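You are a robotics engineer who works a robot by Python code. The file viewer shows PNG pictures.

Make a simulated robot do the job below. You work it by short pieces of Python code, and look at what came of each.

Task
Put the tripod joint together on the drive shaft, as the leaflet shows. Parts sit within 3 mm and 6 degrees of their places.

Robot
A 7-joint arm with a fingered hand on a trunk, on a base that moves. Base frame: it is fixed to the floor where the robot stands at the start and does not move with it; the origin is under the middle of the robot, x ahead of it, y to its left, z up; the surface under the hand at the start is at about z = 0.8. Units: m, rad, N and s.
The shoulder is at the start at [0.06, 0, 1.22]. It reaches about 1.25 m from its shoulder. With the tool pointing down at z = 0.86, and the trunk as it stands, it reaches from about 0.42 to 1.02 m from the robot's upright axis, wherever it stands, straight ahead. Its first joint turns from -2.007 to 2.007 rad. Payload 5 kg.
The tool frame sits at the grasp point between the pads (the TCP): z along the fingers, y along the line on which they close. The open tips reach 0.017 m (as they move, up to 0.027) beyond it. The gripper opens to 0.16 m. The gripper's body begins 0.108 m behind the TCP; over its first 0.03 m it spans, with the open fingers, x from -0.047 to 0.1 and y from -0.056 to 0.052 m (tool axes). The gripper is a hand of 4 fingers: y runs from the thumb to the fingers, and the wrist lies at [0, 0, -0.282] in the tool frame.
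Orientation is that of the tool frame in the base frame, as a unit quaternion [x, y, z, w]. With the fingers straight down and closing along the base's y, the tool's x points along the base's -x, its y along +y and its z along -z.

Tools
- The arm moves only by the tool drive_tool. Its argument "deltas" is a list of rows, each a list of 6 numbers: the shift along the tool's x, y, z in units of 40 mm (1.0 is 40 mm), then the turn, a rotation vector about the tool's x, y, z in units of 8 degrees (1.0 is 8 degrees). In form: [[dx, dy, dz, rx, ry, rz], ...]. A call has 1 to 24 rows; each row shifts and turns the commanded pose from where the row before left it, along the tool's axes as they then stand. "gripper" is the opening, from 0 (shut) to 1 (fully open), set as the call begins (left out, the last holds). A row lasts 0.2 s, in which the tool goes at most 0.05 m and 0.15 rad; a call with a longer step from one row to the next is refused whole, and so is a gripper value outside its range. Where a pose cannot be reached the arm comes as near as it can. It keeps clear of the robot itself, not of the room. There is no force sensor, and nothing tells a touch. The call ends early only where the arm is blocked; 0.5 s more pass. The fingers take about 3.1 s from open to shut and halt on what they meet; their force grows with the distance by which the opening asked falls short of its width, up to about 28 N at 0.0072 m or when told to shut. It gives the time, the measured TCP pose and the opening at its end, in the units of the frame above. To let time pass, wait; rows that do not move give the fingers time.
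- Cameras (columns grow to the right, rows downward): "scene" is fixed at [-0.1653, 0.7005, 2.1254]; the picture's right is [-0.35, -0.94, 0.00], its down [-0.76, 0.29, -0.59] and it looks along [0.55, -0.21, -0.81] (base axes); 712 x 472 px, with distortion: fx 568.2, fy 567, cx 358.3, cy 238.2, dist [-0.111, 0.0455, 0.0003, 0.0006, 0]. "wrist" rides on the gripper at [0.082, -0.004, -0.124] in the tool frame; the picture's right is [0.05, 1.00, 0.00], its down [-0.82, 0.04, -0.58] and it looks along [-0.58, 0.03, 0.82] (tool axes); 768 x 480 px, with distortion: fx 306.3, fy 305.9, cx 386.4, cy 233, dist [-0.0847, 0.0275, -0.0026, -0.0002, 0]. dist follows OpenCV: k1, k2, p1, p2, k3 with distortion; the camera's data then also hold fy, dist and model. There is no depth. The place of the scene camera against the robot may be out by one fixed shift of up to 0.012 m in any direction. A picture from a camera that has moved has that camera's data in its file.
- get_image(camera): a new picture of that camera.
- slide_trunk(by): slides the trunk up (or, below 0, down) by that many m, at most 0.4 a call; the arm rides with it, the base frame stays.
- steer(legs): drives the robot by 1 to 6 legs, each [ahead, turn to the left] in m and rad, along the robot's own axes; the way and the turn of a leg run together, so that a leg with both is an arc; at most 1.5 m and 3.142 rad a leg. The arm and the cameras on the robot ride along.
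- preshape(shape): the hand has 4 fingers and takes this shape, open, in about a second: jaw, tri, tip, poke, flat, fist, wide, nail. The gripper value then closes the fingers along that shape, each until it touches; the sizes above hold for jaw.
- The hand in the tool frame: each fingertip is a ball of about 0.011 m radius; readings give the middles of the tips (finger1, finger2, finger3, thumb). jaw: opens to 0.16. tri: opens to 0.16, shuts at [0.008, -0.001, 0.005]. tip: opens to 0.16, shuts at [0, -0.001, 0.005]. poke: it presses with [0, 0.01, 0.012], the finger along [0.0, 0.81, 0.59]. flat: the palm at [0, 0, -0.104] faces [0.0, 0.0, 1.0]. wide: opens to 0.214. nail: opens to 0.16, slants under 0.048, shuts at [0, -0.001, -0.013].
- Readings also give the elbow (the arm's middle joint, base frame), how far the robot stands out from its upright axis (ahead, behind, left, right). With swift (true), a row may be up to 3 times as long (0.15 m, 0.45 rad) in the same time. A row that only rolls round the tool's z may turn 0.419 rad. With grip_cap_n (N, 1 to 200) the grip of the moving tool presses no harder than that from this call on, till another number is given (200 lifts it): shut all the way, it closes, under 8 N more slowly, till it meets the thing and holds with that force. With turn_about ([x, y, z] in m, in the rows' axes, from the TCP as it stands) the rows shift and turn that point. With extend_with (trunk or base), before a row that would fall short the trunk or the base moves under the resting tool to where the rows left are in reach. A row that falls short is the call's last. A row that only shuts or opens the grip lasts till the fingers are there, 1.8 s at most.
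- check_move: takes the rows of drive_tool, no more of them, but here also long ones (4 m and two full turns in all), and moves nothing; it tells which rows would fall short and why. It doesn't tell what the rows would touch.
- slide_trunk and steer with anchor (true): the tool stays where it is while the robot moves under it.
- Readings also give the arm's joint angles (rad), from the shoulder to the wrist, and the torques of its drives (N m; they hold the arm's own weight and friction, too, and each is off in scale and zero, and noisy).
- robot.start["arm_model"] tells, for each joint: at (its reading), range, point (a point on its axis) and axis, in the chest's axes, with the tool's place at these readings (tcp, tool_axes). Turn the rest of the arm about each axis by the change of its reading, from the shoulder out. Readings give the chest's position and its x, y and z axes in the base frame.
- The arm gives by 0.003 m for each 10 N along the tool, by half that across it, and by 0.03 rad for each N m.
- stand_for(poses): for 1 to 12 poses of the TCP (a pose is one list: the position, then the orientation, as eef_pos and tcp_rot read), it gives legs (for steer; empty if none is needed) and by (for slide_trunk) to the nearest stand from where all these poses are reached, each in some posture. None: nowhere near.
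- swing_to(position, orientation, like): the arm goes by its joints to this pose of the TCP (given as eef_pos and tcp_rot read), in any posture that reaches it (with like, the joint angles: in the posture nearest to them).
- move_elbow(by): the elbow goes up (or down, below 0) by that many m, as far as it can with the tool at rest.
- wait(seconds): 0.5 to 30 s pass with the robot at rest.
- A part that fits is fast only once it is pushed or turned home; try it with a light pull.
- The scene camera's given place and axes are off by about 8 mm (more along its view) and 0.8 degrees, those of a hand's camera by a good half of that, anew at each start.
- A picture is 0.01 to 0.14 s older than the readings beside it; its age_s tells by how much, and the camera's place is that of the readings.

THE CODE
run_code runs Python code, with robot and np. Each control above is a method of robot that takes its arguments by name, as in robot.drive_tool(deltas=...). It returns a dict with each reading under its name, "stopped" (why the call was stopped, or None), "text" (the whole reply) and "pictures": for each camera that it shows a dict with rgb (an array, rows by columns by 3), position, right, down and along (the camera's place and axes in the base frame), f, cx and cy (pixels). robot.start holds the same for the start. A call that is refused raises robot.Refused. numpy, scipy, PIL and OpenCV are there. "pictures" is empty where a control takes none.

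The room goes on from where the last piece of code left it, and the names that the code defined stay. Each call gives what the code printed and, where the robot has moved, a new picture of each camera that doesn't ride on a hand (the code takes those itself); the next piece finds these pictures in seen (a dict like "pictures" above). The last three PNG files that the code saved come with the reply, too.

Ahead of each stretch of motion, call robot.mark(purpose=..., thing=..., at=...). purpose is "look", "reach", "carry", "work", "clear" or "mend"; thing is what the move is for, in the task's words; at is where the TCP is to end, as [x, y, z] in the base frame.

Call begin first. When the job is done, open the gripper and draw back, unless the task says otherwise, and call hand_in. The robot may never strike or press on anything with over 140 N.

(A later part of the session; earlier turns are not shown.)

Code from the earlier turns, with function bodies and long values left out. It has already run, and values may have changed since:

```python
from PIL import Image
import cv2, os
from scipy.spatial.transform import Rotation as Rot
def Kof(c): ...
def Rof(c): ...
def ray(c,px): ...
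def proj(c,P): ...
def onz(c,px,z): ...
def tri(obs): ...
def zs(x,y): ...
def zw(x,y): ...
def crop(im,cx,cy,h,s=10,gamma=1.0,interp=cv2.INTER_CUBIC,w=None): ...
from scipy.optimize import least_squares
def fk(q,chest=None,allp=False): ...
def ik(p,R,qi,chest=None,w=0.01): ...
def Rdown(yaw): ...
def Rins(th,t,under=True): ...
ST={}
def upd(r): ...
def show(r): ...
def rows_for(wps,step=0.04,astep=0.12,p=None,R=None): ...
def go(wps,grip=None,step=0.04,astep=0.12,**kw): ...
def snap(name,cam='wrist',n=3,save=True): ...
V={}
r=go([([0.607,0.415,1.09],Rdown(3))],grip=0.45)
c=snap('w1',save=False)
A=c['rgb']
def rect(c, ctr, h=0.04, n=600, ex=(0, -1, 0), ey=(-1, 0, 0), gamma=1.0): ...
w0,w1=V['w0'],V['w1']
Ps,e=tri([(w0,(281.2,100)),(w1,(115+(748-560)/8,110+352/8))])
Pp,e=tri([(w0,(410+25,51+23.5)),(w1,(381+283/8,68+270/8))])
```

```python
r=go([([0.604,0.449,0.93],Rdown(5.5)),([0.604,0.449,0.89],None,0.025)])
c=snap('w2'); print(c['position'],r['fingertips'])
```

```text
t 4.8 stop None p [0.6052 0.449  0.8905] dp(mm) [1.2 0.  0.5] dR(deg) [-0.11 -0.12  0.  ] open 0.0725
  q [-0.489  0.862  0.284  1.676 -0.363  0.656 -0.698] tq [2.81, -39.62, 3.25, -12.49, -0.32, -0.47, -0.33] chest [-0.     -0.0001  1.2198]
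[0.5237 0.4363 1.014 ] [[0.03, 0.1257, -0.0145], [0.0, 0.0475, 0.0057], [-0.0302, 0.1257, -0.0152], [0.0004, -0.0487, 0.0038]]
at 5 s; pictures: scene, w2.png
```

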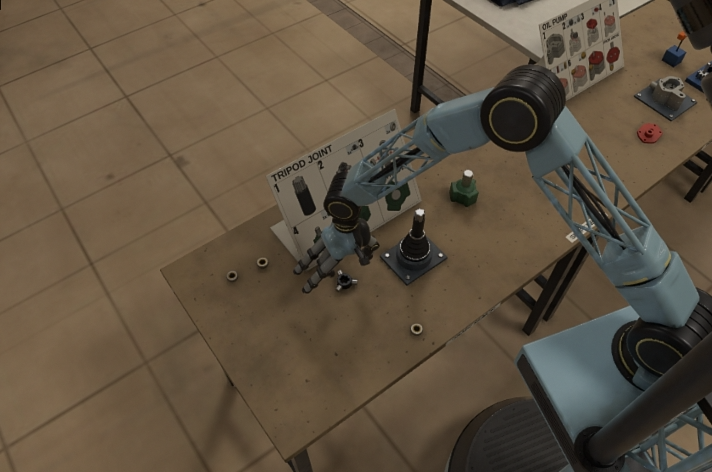

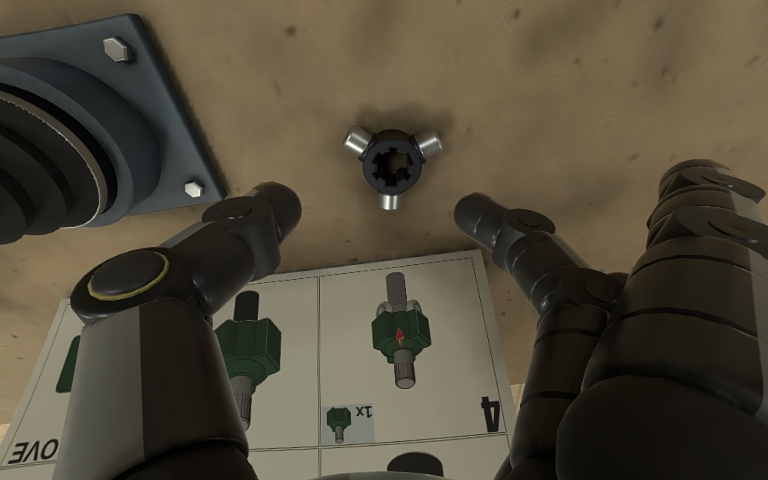

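```python
w2=V['w2']
for k in ['w0','w1','w2']:
    c=V[k]; Rc=Rof(c)
    print(k,'cam in tool (meas)',c['R'].T@(c['position']-c['p']),'(cmd)',c['cR'].T@(c['position']-c['cp'])); print((c['R'].T@Rc).T.round(4).tolist())
def draw(c,curves,cx,cy,h,s=8,gamma=.7,w=None,col=(255,0,0),pts=()):
    w=w or h; o=crop(c['rgb'],cx,cy,h,s,gamma,w=w).copy()
    for cu in curves:
        uv=(proj(c,cu)-[cx-w,cy-h])*s
        cv2.polylines(o,[np.round(uv*16).astype(np.int32)],False,col,1,cv2.LINE_AA,4)
    for p in pts:
        uv=(np.array(p)-[cx-w,cy-h])*s; cv2.circle(o,tuple(np.round(uv*16).astype(int).tolist()),24,(0,255,0),-1,cv2.LINE_AA,4)
    return o
def circ(ctr,n,r,m=73):
    n=np.array(n,float);n/=np.linalg.norm(n);a=np.cross(n,[0,0,1.] if abs(n[2])<.9 else [0,1.,0]);a/=np.linalg.norm(a);b=np.cross(n,a);t=np.linspace(0,2*np.pi,m)
    return np.array(ctr)+r*(np.cos(t)[:,None]*a+np.sin(t)[:,None]*b)
def sph(c,ctr,r):
    d=ctr-c['position'];L=np.linalg.norm(d);return circ(ctr-d*(r/L)**2,d,r*np.sqrt(1-(r/L)**2))
c=w2; tips=[c['p']+c['R']@t for t in c['tips']]
Image.fromarray(draw(c,[sph(c,tips[1],.011),sph(c,tips[3],.012)],385,185,80,5,.55,w=160)).save('a.png')
Image.fromarray(np.hstack([rect(V[k],[.6,.42,.8],.16,560) for k in ['w0','w1','w2']])).save('b.png')
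```

```text
w0 cam in tool (meas) [ 0.0821 -0.0052 -0.1219] (cmd) [ 0.0821 -0.0054 -0.1219]
[[0.0488, 0.9988, -0.0002], [-0.8162, 0.0398, -0.5764], [-0.5757, 0.0283, 0.8172]]
w1 cam in tool (meas) [ 0.0813 -0.0033 -0.1246] (cmd) [ 0.0814 -0.0044 -0.1228]
[[0.0509, 0.9987, -0.0017], [-0.8151, 0.0405, -0.5779], [-0.5771, 0.0308, 0.8161]]
w2 cam in tool (meas) [ 0.0821 -0.0051 -0.1236] (cmd) [ 0.0811 -0.0049 -0.124 ]
[[0.0497, 0.9988, -0.0007], [-0.8149, 0.0401, -0.5782], [-0.5775, 0.0293, 0.8159]]
at 5 s; pictures: a.png, b.png
```

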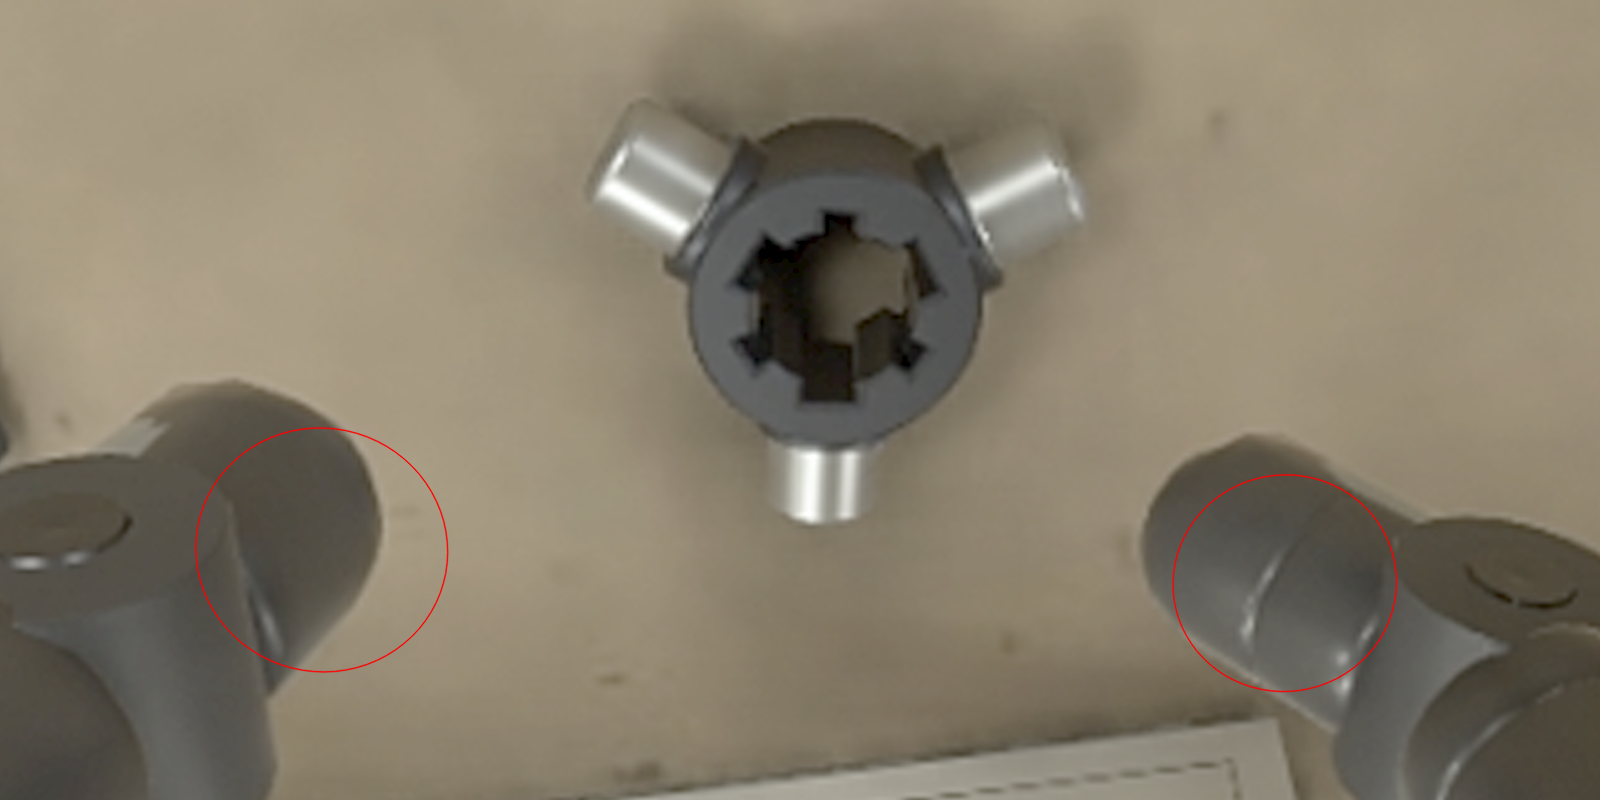

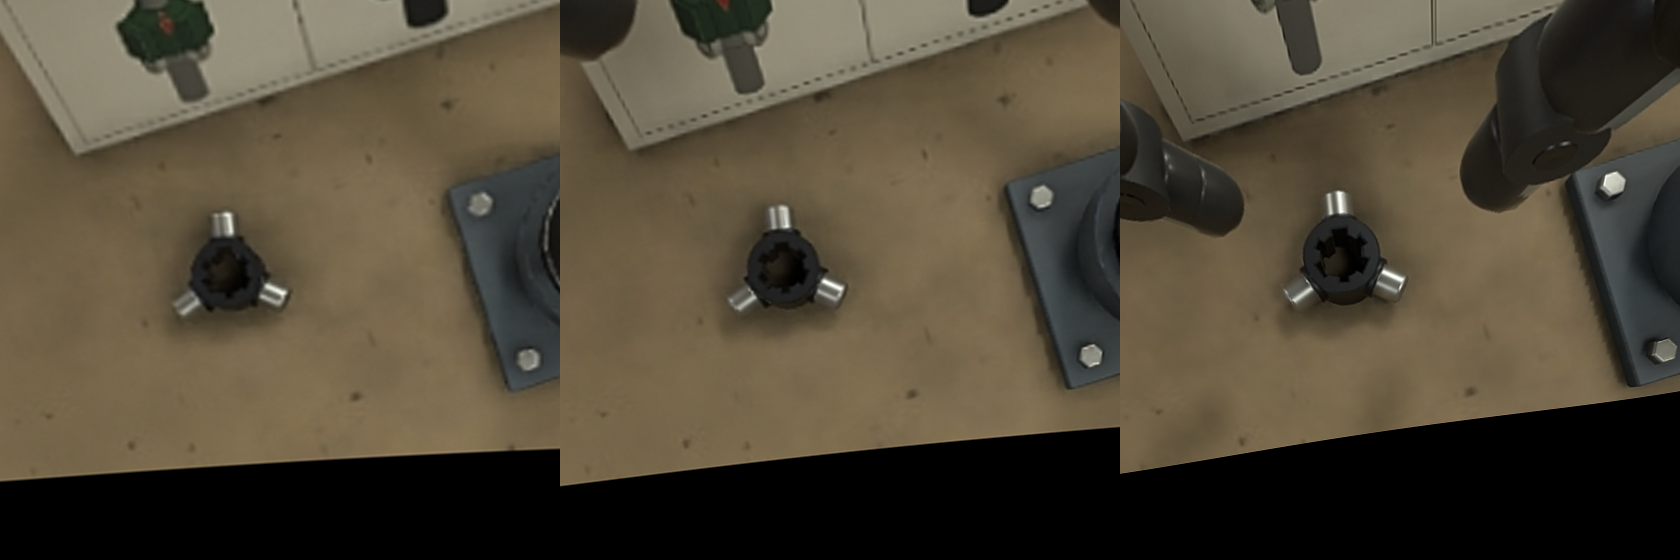

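```python
from scipy import ndimage as ndi
# nominal camera axes in the tool frame (mean of readings)
RTC=Rot.from_matrix([V[k]['R'].T@Rof(V[k]) for k in ['w0','w1','w2']]).mean().as_matrix(); PTC=np.array([.082,-.0045,-.1237])
CAL={'r':np.zeros(3),'t':np.zeros(3),'z':0.8,'v':{}}
def cal(k,r=None,t=None,v=None):
    c=V[k]; r=CAL['r'] if r is None else r; t=CAL['t'] if t is None else t; v=CAL['v'].get(k,np.zeros(6)) if v is None else v
    Rc=Rot.from_rotvec(v[3:]).as_matrix()@Rof(c); Rt=Rc@RTC.T; pos=c['position']+v[:3]
    R2=Rc@Rot.from_rotvec(r).as_matrix(); d=dict(c); d.update(position=pos+Rt@t,right=R2[:,0],down=R2[:,1],along=R2[:,2],tp=pos-Rt@PTC,tR=Rt); return d
def fproj(c,P):
    q=(np.atleast_2d(P)-c['position'])@np.array([c['right'],c['down'],c['along']]).T; x=q[:,0]/q[:,2];y=q[:,1]/q[:,2];k1,k2,p1,p2,_=c['dist'];r2=x*x+y*y;f=1+k1*r2+k2*r2*r2
    return np.c_[c['f']*(x*f+2*p1*x*y+p2*(r2+2*x*x))+c['cx'],c['fy']*(y*f+p1*(r2+2*y*y)+2*p2*x*y)+c['cy']],q[:,2],r2
GX=np.arange(.25,1.05,.0005);GY=np.arange(-.2,.9,.0005)
def specks(k):
    c=cal(k);X,Y=np.meshgrid(GX,GY,indexing='ij');P=np.c_[X.ravel(),Y.ravel(),np.full(X.size,CAL['z'])]
    uv,d,r2=fproj(c,P);ok=(d>.03)&(r2<2.6)&(uv[:,0]>2)&(uv[:,0]<765)&(uv[:,1]>2)&(uv[:,1]<477)&(d<.75)
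    uv[~ok]=-10;uv=uv.reshape(*X.shape,2).astype(np.float32)
    o=cv2.remap(c['rgb'].astype(np.float32),uv[...,0],uv[...,1],cv2.INTER_CUBIC).clip(1,255)
    g=np.log(o.mean(2));b=cv2.GaussianBlur(o,(0,0),2)
    tab=(b[...,0]/b[...,2]>1.3)&(b[...,0]/b[...,1]>1.1)&(b.mean(2)>50)&ok.reshape(X.shape)
    tab=cv2.erode(tab.astype(np.uint8),cv2.getStructuringElement(cv2.MORPH_ELLIPSE,(31,31)))>0
    D=cv2.GaussianBlur(g,(0,0),3)-cv2.GaussianBlur(g,(0,0),7)
    m=(D==ndi.minimum_filter(D,17))&(D<-.022)&tab;out=[]
    for i,j in zip(*np.nonzero(m)):
        w=np.clip(-(D[i-7:i+8,j-7:j+8]-.5*D[i,j]),0,None)
        if w.shape!=(15,15):continue
        a=ndi.center_of_mass(w);Pp=np.array([GX[i]+(a[0]-7)*.0005,GY[j]+(a[1]-7)*.0005,CAL['z']])
        out.append((Pp,fproj(c,Pp)[0][0]))
    return out
SP={}
def tracks(keys,tol=.004):
    tr=[]
    for k in keys:
        if k not in SP: SP[k]=[u for _,u in specks(k)]
        c=cal(k)
        for u in SP[k]:
            P=onz(c,u,CAL['z']);ds=[np.linalg.norm(t['P']-P) for t in tr]
            if ds and min(ds)<tol and k not in tr[int(np.argmin(ds))]['o']:
                t=tr[int(np.argmin(ds))];t['o'][k]=u;t['P']=t['P']+(P-t['P'])/len(t['o'])
            else: tr.append({'P':P,'o':{k:u}})
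    return [t for t in tr if len(t['o'])>1]
def undist(c,uv): return np.c_[cv2.undistortPointsIter(np.array(uv,float)[:,None],Kof(c),np.array(c['dist'],float),None,None,(3,50,1e-9))[:,0],np.ones(len(uv))]
def ba(keys,tol=.004,sp=.0005,sr=.0007,t0=np.zeros(3),st=.004,extra=None):
    tr=tracks(keys,tol); idx={k:np.array([i for i,t in enumerate(tr) if k in t['o']],int) for k in keys}
    uv={k:np.array([tr[i]['o'][k] for i in idx[k]]) for k in keys}; nr={k:undist(V[k],uv[k]) for k in keys if len(idx[k])}
    def f(x,full=False):
        cs={k:cal(k,x[:3],x[3:6],x[7+6*i:13+6*i]) for i,k in enumerate(keys)};S=np.zeros((len(tr),3));W=np.zeros(len(tr))
        for k in nr:
            c=cs[k];d=nr[k]@np.array([c['right'],c['down'],c['along']]);s=(x[6]-c['position'][2])/d[:,2];w=1/s**2
            S[idx[k]]+=w[:,None]*(c['position']+d*s[:,None]);W[idx[k]]+=w
        P=S/W[:,None];res={k:(fproj(cs[k],P[idx[k]])[0]-uv[k]) for k in nr}
        if full: return res
        e=np.concatenate([res[k].ravel() for k in nr])/.3; e=np.sign(e)*np.sqrt(2*np.log1p(e*e/2))
        ex=extra(cs,x) if extra else []
        return np.r_[e,x[:3]/.008,(x[3:6]-t0)/st,(x[7:].reshape(-1,6)/np.r_[[sp]*3,[sr]*3]).ravel(),ex]
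    x0=np.r_[CAL['r'],CAL['t'],CAL['z'],np.concatenate([CAL['v'].get(k,np.zeros(6)) for k in keys])]
    s=least_squares(f,x0,x_scale=1e-3);x=s.x;sd=np.sqrt(np.diag(np.linalg.inv(s.jac.T@s.jac)))
    CAL.update(r=x[:3],t=x[3:6],z=x[6]);res=f(x,True)
    for i,k in enumerate(keys):
        CAL['v'][k]=x[7+6*i:13+6*i];print(k,len(idx[k]),'med px',np.median(np.linalg.norm(res[k],axis=1)).round(2) if k in res else None,'v',(CAL['v'][k]*1e3).round(2))
    print('r(deg)',np.degrees(x[:3]),'+-',np.degrees(sd[:3]),'t(mm)',x[3:6]*1e3,'+-',sd[3:6]*1e3,'z',x[6],sd[6])
ba(['w0','w1','w2']);ba(['w0','w1','w2'],.002)
```

```text
w0 57 med px 0.06 v [ 0.06  0.1   0.25  0.04 -0.12  0.76]
w1 58 med px 0.04 v [ 0.06 -0.29 -0.49 -0.05  0.07 -0.65]
w2 5 med px 0.06 v [-0.11  0.19  0.24  0.1   0.03 -0.13]
r(deg) [-0.3035  0.5147  0.475 ] +- [0.1441 0.2694 0.3661] t(mm) [-0.311   0.5148  0.001 ] +- [3.8957 3.951  3.9993] z 0.805080016353825 0.004142695318602943
w0 81 med px 0.08 v [ 0.2   0.24  0.24  0.11 -0.35  0.57]
w1 80 med px 0.07 v [ 0.14 -0.31 -0.43  0.19  0.04 -0.91]
w2 25 med px 0.08 v [-0.34  0.07  0.19 -0.25  0.29  0.3 ]
r(deg) [-0.1794  0.3519  0.6031] +- [0.1118 0.2578 0.3458] t(mm) [ 0.4212  1.6334 -0.0446] +- [3.782  3.8936 3.9992] z 0.8057990853451028 0.004083811264049826
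at 5 s; pictures: none, as the robot has not moved
```

```python
TIPOBS=[('w2',1,(225+1247/5,105+545/5)),('w2',3,(225+260/5,105+520/5))]
def extra(cs,x):
    e=[]
    for k,i,u in TIPOBS:
        if k in cs: c=cs[k]; e+=list((fproj(c,c['tp']+c['tR']@c['tips'][i])[0][0]-u)/2.0)
    return np.array(e)
ba(['w0','w1','w2'],.002,extra=extra)
c2=cal('w2');c1=cal('w1');c0=cal('w0')
def gray(c): return np.log(c['rgb'].astype(np.float32).mean(2)+12)
def edgefit(cams,model,x0,iters=(3,2,1.2,1.0),prior=None,minstr=.03):
    # model(x,c)-> list of (points Nx3, sign); sign 0 = any, +1 = brighter to the left normal
    x=np.array(x0,float);G=[cv2.GaussianBlur(gray(c),(0,0),.6) for c in cams]
    for rng in iters:
        obs=[]
        for c,g in zip(cams,G):
            o=[]
            for P,sg in model(x,c):
                uv=fproj(c,P)[0];t=np.gradient(uv,axis=0);t/=np.linalg.norm(t,axis=1)[:,None]+1e-12;n=np.c_[t[:,1],-t[:,0]]
                s=np.arange(-rng-.5,rng+.51,.1);Q=uv[:,None]+s[None,:,None]*n[:,None]
                I=np.exp(ndi.map_coordinates(g,[Q[...,1],Q[...,0]],order=3,mode='nearest'));d=(I[:,10:]-I[:,:-10])/I.mean(1,keepdims=True);ss=s[5:-5]
                d=np.abs(d) if sg==0 else d*sg
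                j=d.argmax(1);w=(d.max(1)>minstr)&(j>0)&(j<len(ss)-1)
                o.append((uv+ss[j][:,None]*n,n,w))
            obs.append(o)
        def f(x):
            e=[]
            for c,o in zip(cams,obs):
                for (P,_),(u,n,w) in zip(model(x,c),o): e.append((((fproj(c,P)[0]-u)*n).sum(1))[w])
            e=np.concatenate(e)/.3;e=np.sign(e)*np.sqrt(2*np.log1p(e*e/2))
            return np.r_[e,(x-x0)/prior] if prior is not None else e
        s=least_squares(f,x,x_scale=1e-3);x=s.x
    print('n',len(s.fun),'med',np.median(np.abs(s.fun))*.3);return x
def uvec(a): return np.array([np.cos(a),np.sin(a),0])
def seg(a,b,n=6): return np.linspace(a,b,n)
def spline_outline(ri,ro,ww,wn):
    out=[]
    for k in range(6):
        a=k*np.pi/3;u=uvec(a);v=uvec(a+np.pi/2);h=(ww if k%2==0 else wn)/2;h2=(wn if k%2==0 else ww)/2;b=np.sqrt(ri*ri-h*h)
        out+=[seg(u*(b+.0005)-v*h,u*(ro-.0005)-v*h,3),seg(u*ro-v*(h-.0005),u*ro+v*(h-.0005),4),seg(u*(ro-.0005)+v*h,u*(b+.0005)+v*h,3)]
        out.append(np.array([ri*uvec(t) for t in np.linspace(a+np.arcsin(h/ri)+.06,a+np.pi/3-np.arcsin(h2/ri)-.06,5)]))
    return out
def spider_top(x,c):
    ctr=x[:3];Rz=Rot.from_euler('z',x[3]).as_matrix()
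    return [(ctr+np.array([x[4]*uvec(t) for t in np.linspace(0,2*np.pi,60)]),0)]+[(ctr+p@Rz.T,0) for p in spline_outline(*x[5:9])]
P,e=tri([(c0,(435,74.5)),(c1,(381+283/8,68+270/8)),(c2,(225+835/5,105+305/5))]);print(P,e)
xs=edgefit([c1,c2],spider_top,np.r_[P,np.radians(5.5),.0195,.0105,.0135,.007,.004]);print(xs,np.degrees(xs[3]))
Image.fromarray(np.hstack([draw(c2,[p for p,_ in spider_top(xs,c2)],392,166,55,8,.5),draw(c1,[p for p,_ in spider_top(xs,c1)],416,103,27.5,16,.5)])).save('a.png')
```

```text
w0 84 med px 0.08 v [ 0.28  0.34  0.25  0.23 -0.47  0.53]
w1 80 med px 0.07 v [ 0.15 -0.32 -0.41  0.24 -0.02 -0.93]
w2 29 med px 0.07 v [-0.43 -0.02  0.16 -0.43  0.48  0.35]
r(deg) [-0.0953  0.3217  0.6626] +- [0.0955 0.2271 0.3034] t(mm) [-3.9729  3.4308  0.8797] +- [1.1615 0.9018 1.6871] z 0.8046873367425813 0.0018790949466177948
[0.6075 0.4572 0.8206] [np.float64(0.0001714156411480336), np.float64(0.000248620455125049), np.float64(0.00011822672874866584)]
n 243 med 0.18213640431064407
[0.6065 0.4567 0.8247 0.092  0.0197 0.0112 0.0137 0.0085 0.0051] 5.26893474483869
at 5 s; pictures: a.png
```

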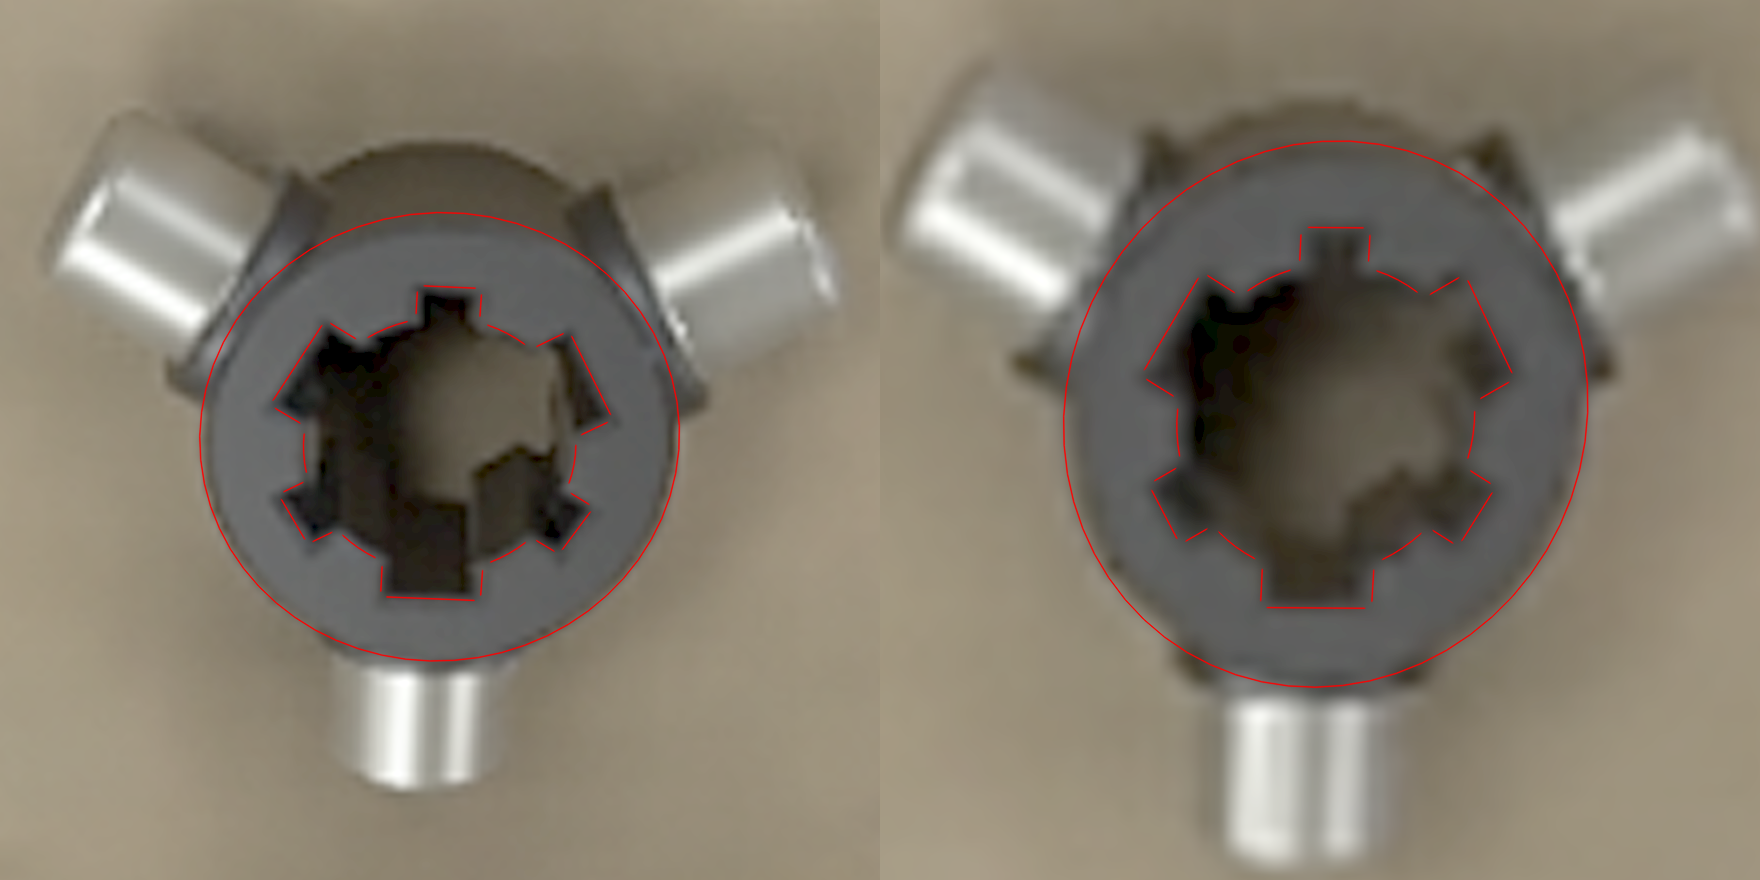

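```python
yaw=5.4; Pg=np.array([0.6068,0.4569,0.8237])+0.0045*uvec(np.radians(yaw))+0.0005*uvec(np.radians(yaw+90))
robot.mark(purpose='reach',thing='spider',at=Pg.tolist())
r=go([(Pg+[0,0,.03],Rdown(yaw),0.02),(Pg,None,0.01)],grip=0.38)
c=snap('w3',save=False); print(r['fingertips'])
c3=cal('w3'); print(c3['tp'])
tips=[c3['tp']+c3['tR']@t for t in c3['tips']]
Image.fromarray(draw(c3,[p for p,_ in spider_top(xs,c3)]+[sph(c3,tips[1],.0105),sph(c3,tips[3],.0125)],380,215,80,6,.5,w=130)).save('a.png')
```

```text
t 6.1 stop None p [0.6124 0.4563 0.8235] dp(mm) [ 1.2 -1.5 -0.2] dR(deg) [-0.11 -0.12 -0.01] open 0.061
  q [-0.515  0.977  0.255  1.618 -0.387  0.597 -0.682] tq [2.3, -42.4, 3.02, -11.63, -0.3, -0.45, -0.33] chest [ 0.0003 -0.0006  1.2195]
[[0.03, 0.1257, -0.0145], [0.0001, 0.0407, 0.0075], [-0.0302, 0.1257, -0.0152], [0.0002, -0.0431, 0.004]]
[0.6121 0.457  0.823 ]
at 6 s; pictures: scene, a.png
```

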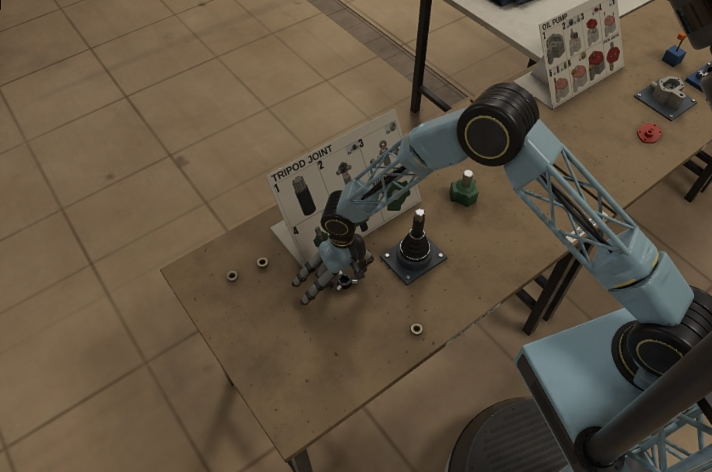

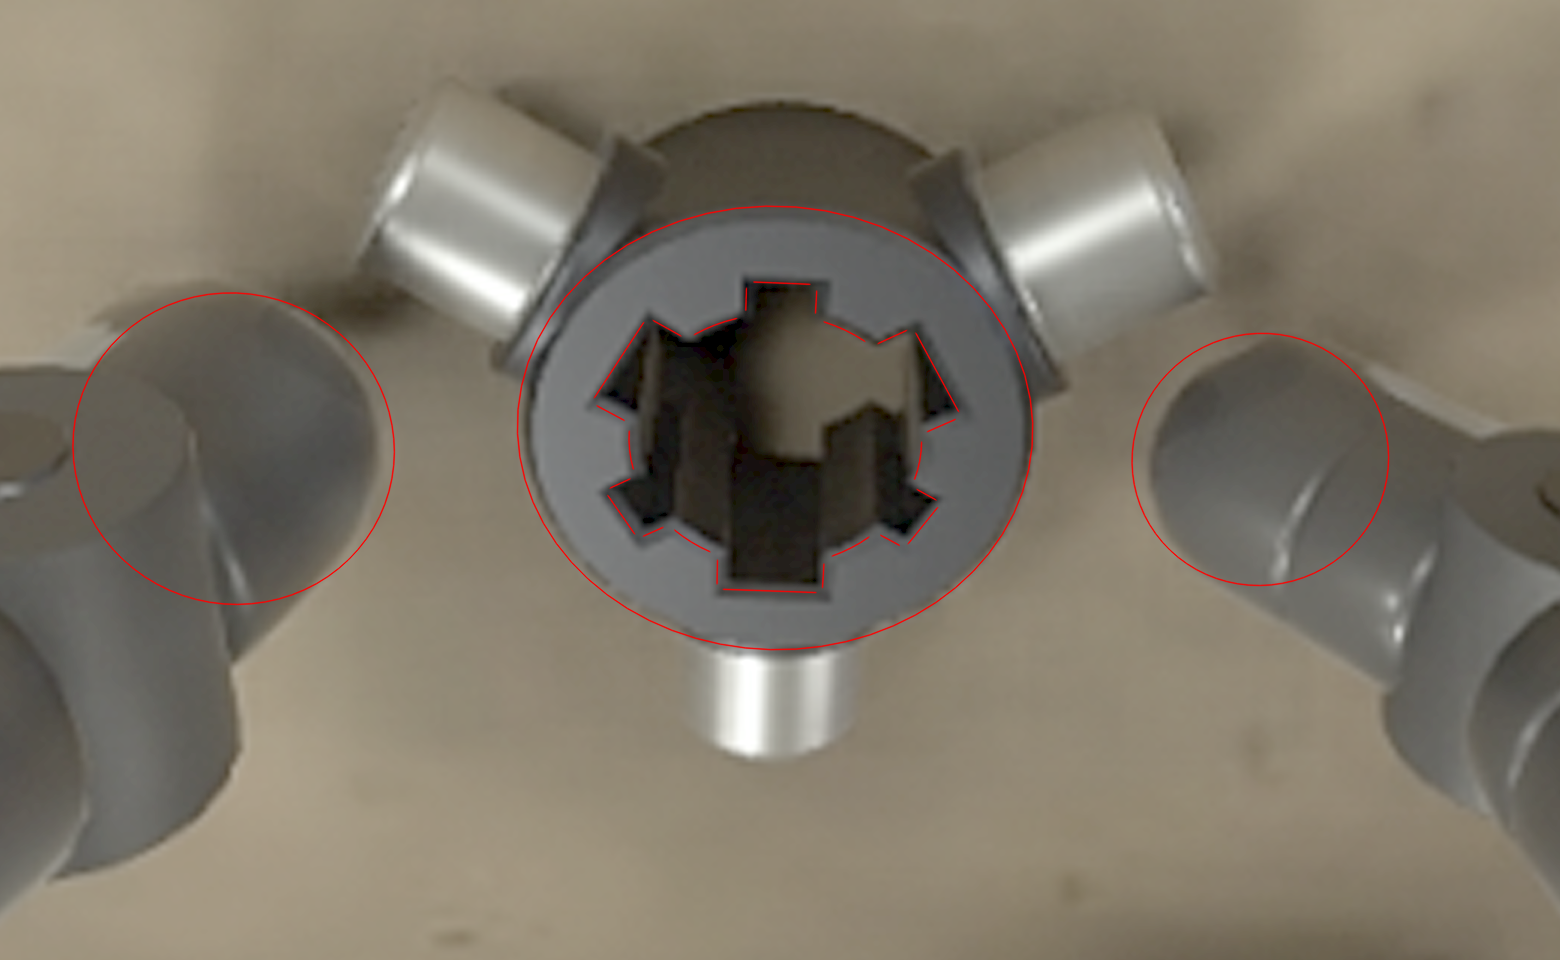

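```python
r=go([(ST['cp'],None)],grip=0); print(r['fingertips'])
snap('w4',save=False)
robot.mark(purpose='carry',thing='spider',at=[0.619,0.247,1.0])
r=go([(Pg+[0,0,.02],None,0.01),(Pg+[0,-0.005,.10],Rdown(12),0.03)]); print(r['fingertips'])
snap('w5',save=False)
Image.fromarray(np.vstack([crop(V[k]['rgb'],380,205,60,6,.5,w=130) for k in ['w4','w5']])).save('a.png')
```

```text
t 8.1 stop None p [0.6125 0.4561 0.8234] dp(mm) [ 1.3 -1.7 -0.3] dR(deg) [-0.11 -0.12  0.1 ] open 0.0339
  q [-0.515  0.977  0.253  1.618 -0.387  0.595 -0.682] tq [2.92, -42.36, 3.39, -11.59, -0.21, -0.27, -0.4] chest [ 0.0004 -0.0005  1.2195]
[[0.0298, 0.1118, -0.0054], [-0.0005, 0.0266, 0.006], [-0.0297, 0.1121, -0.0051], [0.0002, -0.0291, 0.0041]]
t 10.2 stop None p [0.6118 0.4515 0.9241] dp(mm) [ 0.6 -1.3  0.4] dR(deg) [ 0.01 -0.11 -0.07] open 0.0337
  q [-0.449  0.827  0.335  1.663 -0.379  0.712 -0.805] tq [2.95, -41.26, 4.38, -13.6, -0.24, -0.43, -0.42] chest [ 0.0004 -0.0005  1.2195]
[[0.0304, 0.094, 0.0055], [-0.0005, 0.0266, 0.006], [-0.0303, 0.0944, 0.0045], [0.0001, -0.0276, 0.0031]]
at 10 s; pictures: scene, a.png
```

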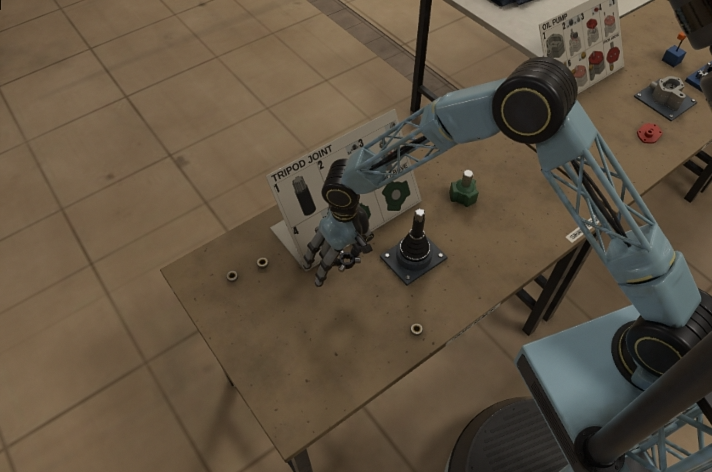

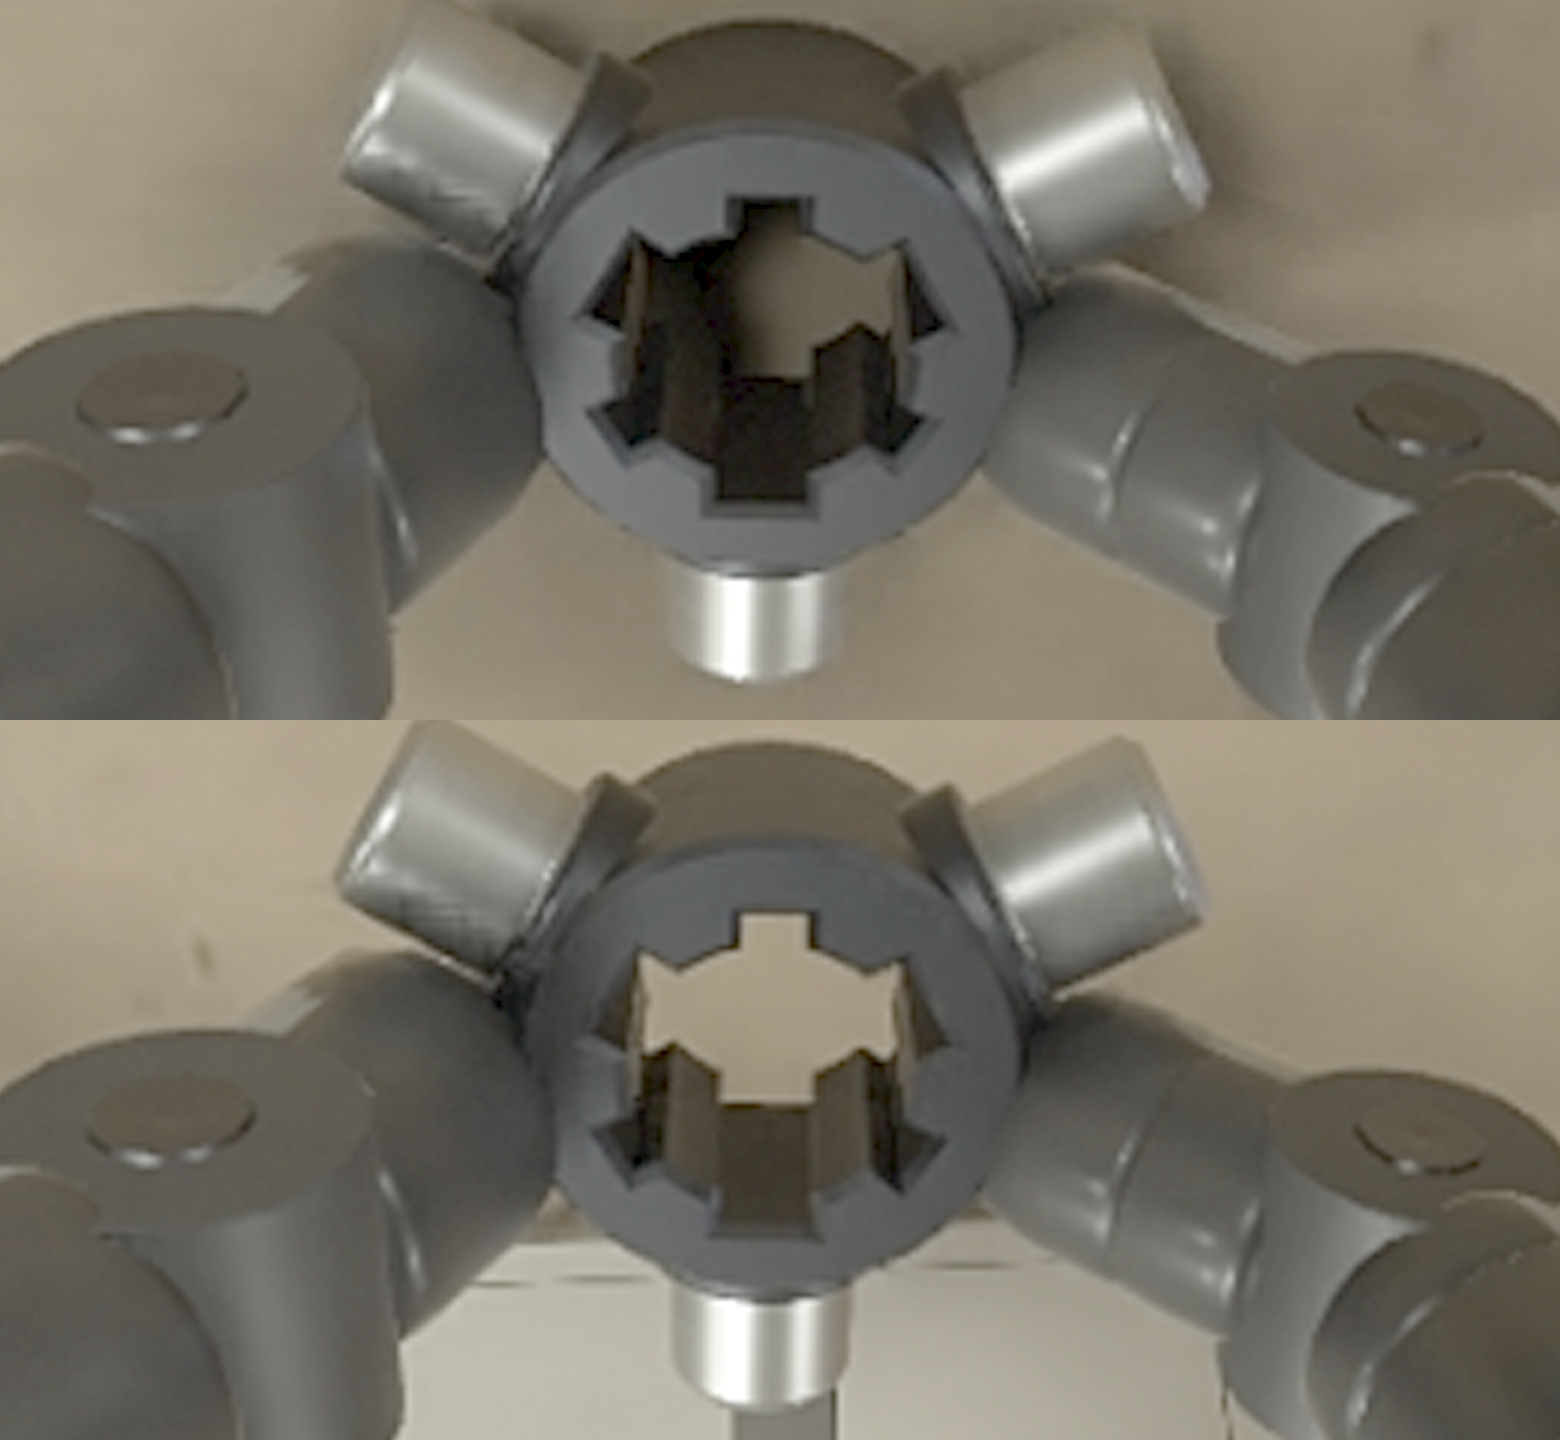

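```python
ba(['w0','w1','w2','w3','w5'],.002,extra=extra)
c0,c1=cal('w0'),cal('w1')
Ps,e=tri([(c0,(281.2,100)),(c1,(115+(748-560)/8,110+352/8))]);print(Ps,e)
r=go([([0.612,0.425,1.02],Rdown(25)),(np.r_[Ps[:2]+[0,0.105],1.08],Rdown(40))]); print(r['fingertips'])
snap('w6')
r=go([(np.r_[Ps[:2]+[0.012,0.05],1.068],Rdown(47),0.03)]); print(r['fingertips'])
snap('w7');
```

```text
w0 87 med px 0.09 v [ 0.43  0.05  0.21  0.16 -0.56  0.77]
w1 81 med px 0.07 v [ 0.15 -0.27 -0.5  -0.03 -0.14 -0.68]
w2 30 med px 0.16 v [-0.69  0.31 -0.08 -1.14  0.18  0.64]
w3 14 med px 0.25 v [ 0.24 -0.02  0.04  1.15  0.41  0.65]
w5 25 med px 0.11 v [-0.13 -0.08  0.32 -0.11  0.1  -1.44]
r(deg) [-0.0264  0.331   0.7843] +- [0.076  0.2096 0.2851] t(mm) [-4.2292  3.4437  0.8789] +- [1.112  0.8528 1.6553] z 0.8040380564440754 0.0017357658803675271
[0.6179 0.2477 1.0134] [np.float64(0.00015523488216092135), np.float64(0.00015523488216102223)]
t 11.9 stop None p [0.617  0.349  1.0795] dp(mm) [-0.9 -3.7 -0.5] dR(deg) [ 0.36  0.01 -0.01] open 0.0335
  q [-0.143  0.574  0.555  1.78  -0.37   0.89  -1.408] tq [3.17, -33.85, 4.37, -15.14, -0.3, -0.27, -0.37] chest [0.0009 0.0009 1.2194]
[[0.0304, 0.094, 0.0055], [-0.0005, 0.0266, 0.006], [-0.0303, 0.0944, 0.0045], [0.0001, -0.0276, 0.0031]]
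t 13.0 stop None p [0.6301 0.295  1.0649] dp(mm) [ 0.2 -2.7 -3.1] dR(deg) [0.11 0.05 0.03] open 0.0335
  q [-0.04   0.572  0.572  1.833 -0.396  0.855 -1.585] tq [1.91, -32.26, 4.94, -15.12, -0.32, -0.22, -0.33] chest [0.0011 0.0008 1.2193]
[[0.0304, 0.094, 0.0055], [-0.0005, 0.0266, 0.006], [-0.0303, 0.0944, 0.0045], [0.0001, -0.0276, 0.0031]]
at 13 s; pictures: scene, w6.png, w7.png
```

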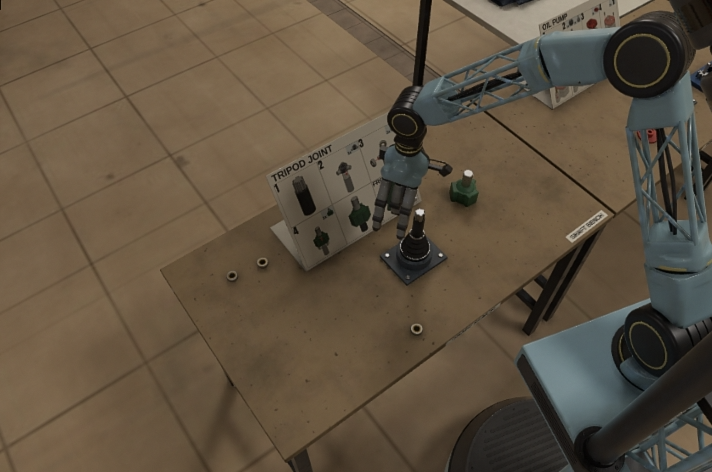

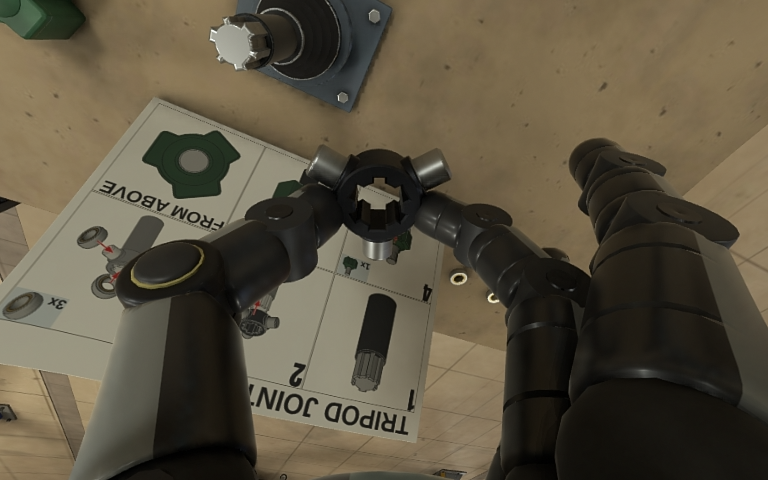

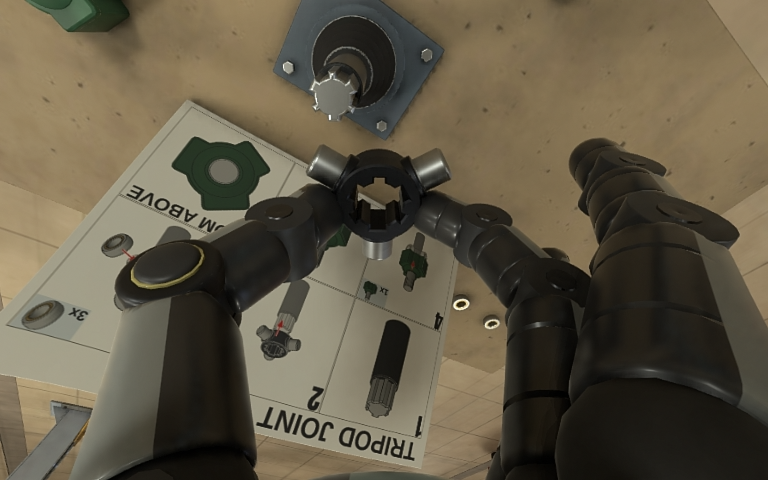

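```python
keys=['w0','w1','w2','w3','w5','w6','w7']
ba(keys,.004,extra=extra);ba(keys,.0015,extra=extra)
for k in keys:
    c=cal(k); print(k,'cam-cmd',((c['tp']-c['cp'])*1e3).round(1),'read-cam',((c['p']-c['tp'])*1e3).round(1),'rot',np.degrees(Rot.from_matrix(c['tR']@c['cR'].T).as_rotvec()).round(2))
c0,c1,c6,c7=[cal(k) for k in ['w0','w1','w6','w7']]
Ps,e=tri([(c0,(281.2,100)),(c1,(115+(748-560)/8,110+352/8)),(c6,(233,44)),(c7,(333.5,97))]);print(Ps,e)
Image.fromarray(np.hstack([rect(c,Ps,.02,560,gamma=.8) for c in (c1,c6,c7)])).save('a.png')
```

```text
w0 99 med px 0.09 v [ 0.68 -0.17  0.42  0.2  -0.8   0.87]
w1 87 med px 0.08 v [ 0.26 -0.36 -0.36 -0.11 -0.28 -0.56]
w2 31 med px 0.18 v [-0.68  0.43 -0.08 -1.62  0.22  0.86]
w3 14 med px 0.23 v [ 0.21  0.1  -0.04  1.12  0.48  0.92]
w5 31 med px 0.16 v [-0.13 -0.3   0.31  0.05 -0.12 -1.18]
w6 81 med px 0.1 v [ 0.12 -0.14 -0.49  0.28  0.21 -0.59]
w7 69 med px 0.09 v [-0.45  0.43  0.23 -0.21  0.39 -0.31]
r(deg) [-0.0312  0.5595  0.5695] +- [0.0426 0.1315 0.1875] t(mm) [-5.8165  3.0971  2.5987] +- [0.6618 0.7674 1.3171] z 0.8020085267643018 0.0013290012980211238
w0 95 med px 0.08 v [ 0.67 -0.13  0.42  0.16 -0.79  0.8 ]
w1 82 med px 0.08 v [ 0.24 -0.35 -0.33 -0.13 -0.27 -0.56]
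w2 30 med px 0.18 v [-0.67  0.39 -0.08 -1.55  0.26  0.88]
w3 14 med px 0.24 v [ 0.22  0.09 -0.04  1.15  0.51  0.92]
w5 30 med px 0.15 v [-0.12 -0.28  0.31  0.01 -0.04 -1.16]
w6 74 med px 0.09 v [ 0.1  -0.12 -0.5   0.28  0.15 -0.59]
w7 62 med px 0.09 v [-0.45  0.4   0.22 -0.12  0.32 -0.26]
r(deg) [-0.0404  0.5708  0.5477] +- [0.0432 0.1319 0.1886] t(mm) [-5.7396  3.0878  2.5524] +- [0.6637 0.7683 1.3177] z 0.802075667008015 0.0013299756435965024
w0 cam-cmd [ 0.5 -1.  -1.4] read-cam [-0.5  1.   1.4] rot [-0.03  0.03  0.1 ]
w1 cam-cmd [ 0.6 -0.7 -1.4] read-cam [-0.9 -1.  -0.6] rot [-0.19  0.07  0.01]
w2 cam-cmd [ 0.5 -0.3  0.4] read-cam [0.7 0.3 0.1] rot [-0.2  -0.15  0.05]
w3 cam-cmd [ 1.  -0.5 -0.8] read-cam [ 0.2 -1.   0.6] rot [-0.22 -0.2   0.15]
w5 cam-cmd [ 0.6 -1.9  0.6] read-cam [-0.   0.6 -0.2] rot [ 0.01 -0.16 -0.1 ]
w6 cam-cmd [-0.2 -2.4 -0.5] read-cam [-0.6 -1.4 -0. ] rot [0.26 0.05 0.09]
w7 cam-cmd [-0.3 -2.7 -2.8] read-cam [ 0.5 -0.  -0.3] rot [0.04 0.05 0.07]
[0.6206 0.2477 1.0111] [np.float64(0.0002792689391336819), np.float64(0.00011945528329199685), np.float64(5.020279863188269e-05), np.float64(0.00019900253948956106)]
at 13 s; pictures: a.png
```

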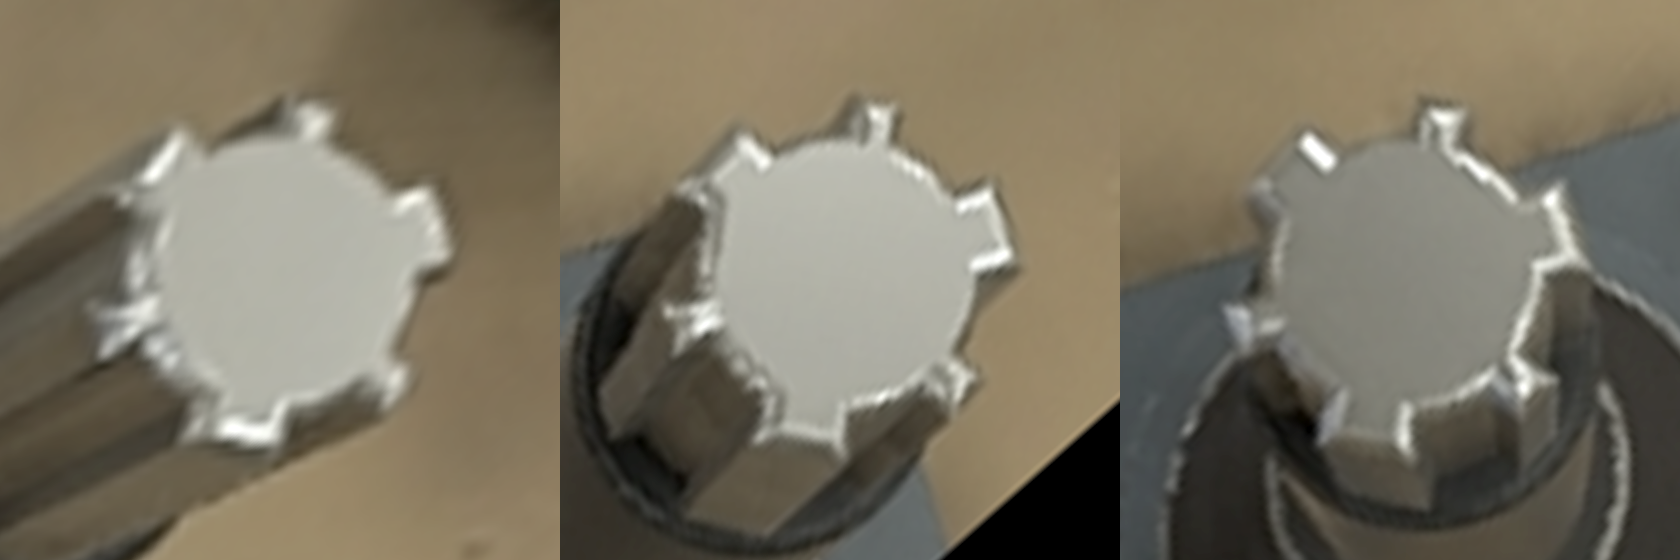

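```python
def arc(r,a0,a1,z,n=12): return np.array([r*uvec(t)+[0,0,z] for t in np.radians(np.linspace(a0,a1,n))])
def cyl_sil(cam,a,b,r,n=8):
    ax=(b-a)/np.linalg.norm(b-a);d=cam-a;d-=ax*(d@ax);L=np.linalg.norm(d);d/=L;e=np.cross(ax,d);cs=r/L;sn=np.sqrt(1-cs*cs)
    return [seg(a+r*(cs*d+s*sn*e),b+r*(cs*d+s*sn*e),n) for s in (1,-1)]
def far_arc(cam,ctr,ax,r,span=70,n=12):
    # arc of an end circle that lies farthest out along ax as seen from cam
    d=cam-ctr;d/=np.linalg.norm(d);m=d-ax*(d@ax);m/=np.linalg.norm(m);m=m*(-1 if d@ax>0 else 1);e=np.cross(ax,m)
    return np.array([ctr+r*(np.cos(t)*m+np.sin(t)*e) for t in np.radians(np.linspace(-span,span,n))])
def spider_edges(p,R,D,c):
    Ro,H,ri,ro,ww,wn,rt,Lt=D;ch=.0006;cam=R.T@(c['position']-p);E=[]
    for s in spline_outline(ri,ro,ww,wn):
        m=s.mean(0)
        if m[0]<-.005: E.append(s+[0,0,H/2-ch])
        if m[0]>.006 and abs(m[1])<.0075: E.append(s+[0,0,-H/2+ch])
    E+=[arc(Ro,153,207,-H/2+ch),arc(Ro,22,48,H/2-ch,6),arc(Ro,-48,-22,H/2-ch,6)]
    for k in range(3):
        u=uvec(k*2*np.pi/3);E+=cyl_sil(cam,u*(.029 if k==0 else .023),u*(Lt-.0015),rt,5 if k==0 else 8);E.append(far_arc(cam,u*(Lt-ch/2),u,rt-ch/2,60))
    return [(p+e@R.T,0) for e in E]
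c2,c3=cal('w2'),cal('w3')
P,e=tri([(c0,(435,74.5)),(c1,(381+283/8,68+270/8)),(c2,(225+835/5,105+305/5))]);print(P,e)
mod=lambda x,c: spider_edges(x[:3],Rot.from_euler('z',x[3]).as_matrix(),x[4:],c)
xs=edgefit([c2,c3],mod,np.r_[P[:2],CAL['z']+.01,np.radians(5.3),.0195,.02,.0108,.0135,.0078,.0048,.007,.0355],iters=(3,2,1.5,1,1));print(xs,np.degrees(xs[3]));DS=xs[4:].copy()
p0=c3['tR'].T@(xs[:3]-c3['tp']);R0=c3['tR'].T@Rot.from_euler('z',xs[3]).as_matrix();print('in tool before closing',p0)
def fit_held(c,p0,R0,edges,iters=(3,2,1.5,1,1),prior=None):
    mod=lambda x,c: edges(c['tp']+c['tR']@x[:3],c['tR']@Rot.from_rotvec(x[3:]).as_matrix()@R0,c)
    x=edgefit([c],mod,np.r_[p0,0,0,0],iters=iters,prior=prior);return x[:3],Rot.from_rotvec(x[3:]).as_matrix()@R0,[p for p,_ in mod(x,c)]
se=lambda p,R,c: spider_edges(p,R,DS,c)
for k in ['w5','w6','w7']:
    ph,Rh,cur=fit_held(cal(k),p0,R0,se);print(k,ph*1e3,np.degrees(Rot.from_matrix(Rh@Rdown(0)).as_rotvec()))
Image.fromarray(np.vstack([draw(c3,[p for p,_ in mod(xs,c3)],380,205,62,6,.5,w=100),draw(c7,cur,380,205,62,6,.5,w=100)])).save('a.png')
def shaft_edges(x,c):
    Rz=Rot.from_euler('z',x[3]).as_matrix();return [(x[:3]+p@Rz.T,0) for p in spline_outline(*x[4:8])]
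xh=np.r_[Ps+[0.0002,-0.0003,-.0005],np.radians(47.3),.0101,.0129,.0067,.0037]
xh2=edgefit([c1,c6,c7],shaft_edges,xh,iters=(1,1,.7));print(xh2,np.degrees(xh2[3]))
Image.fromarray(np.vstack([np.hstack([draw(c,[p for p,_ in shaft_edges(x,c)],*fproj(c,Ps)[0][0].round(),35,8,.8) for c in (c1,c6,c7)]) for x in (xh,xh2)])).save('b.png')
```

```text
[0.6089 0.4581 0.8183] [np.float64(0.0001855478097910308), np.float64(0.0002436774674514926), np.float64(0.0001599833573959541)]
n 235 med 0.19788924038938124
[0.6077 0.4578 0.813  0.1013 0.0192 0.0232 0.0116 0.0141 0.0087 0.0065 0.0079 0.0339] 5.801523703484422
in tool before closing [0.0045 0.0009 0.0098]
n 134 med 0.20691215277520708
w5 [ 6.2303 -0.0844  9.7919] [ 0.2925 -0.576  -0.2597]
n 134 med 0.19005302050272138
w6 [6.1685 0.0553 9.8839] [ 0.5764 -0.5802 -0.3819]
n 131 med 0.19799125264524922
w7 [ 6.1375  0.0421 10.0614] [ 0.3062 -0.8396 -0.4866]
n 180 med 0.22545640438392053
[0.6211 0.2476 1.0103 0.82   0.0099 0.0125 0.0059 0.0029] 46.97971643657445
at 13 s; pictures: a.png, b.png
```

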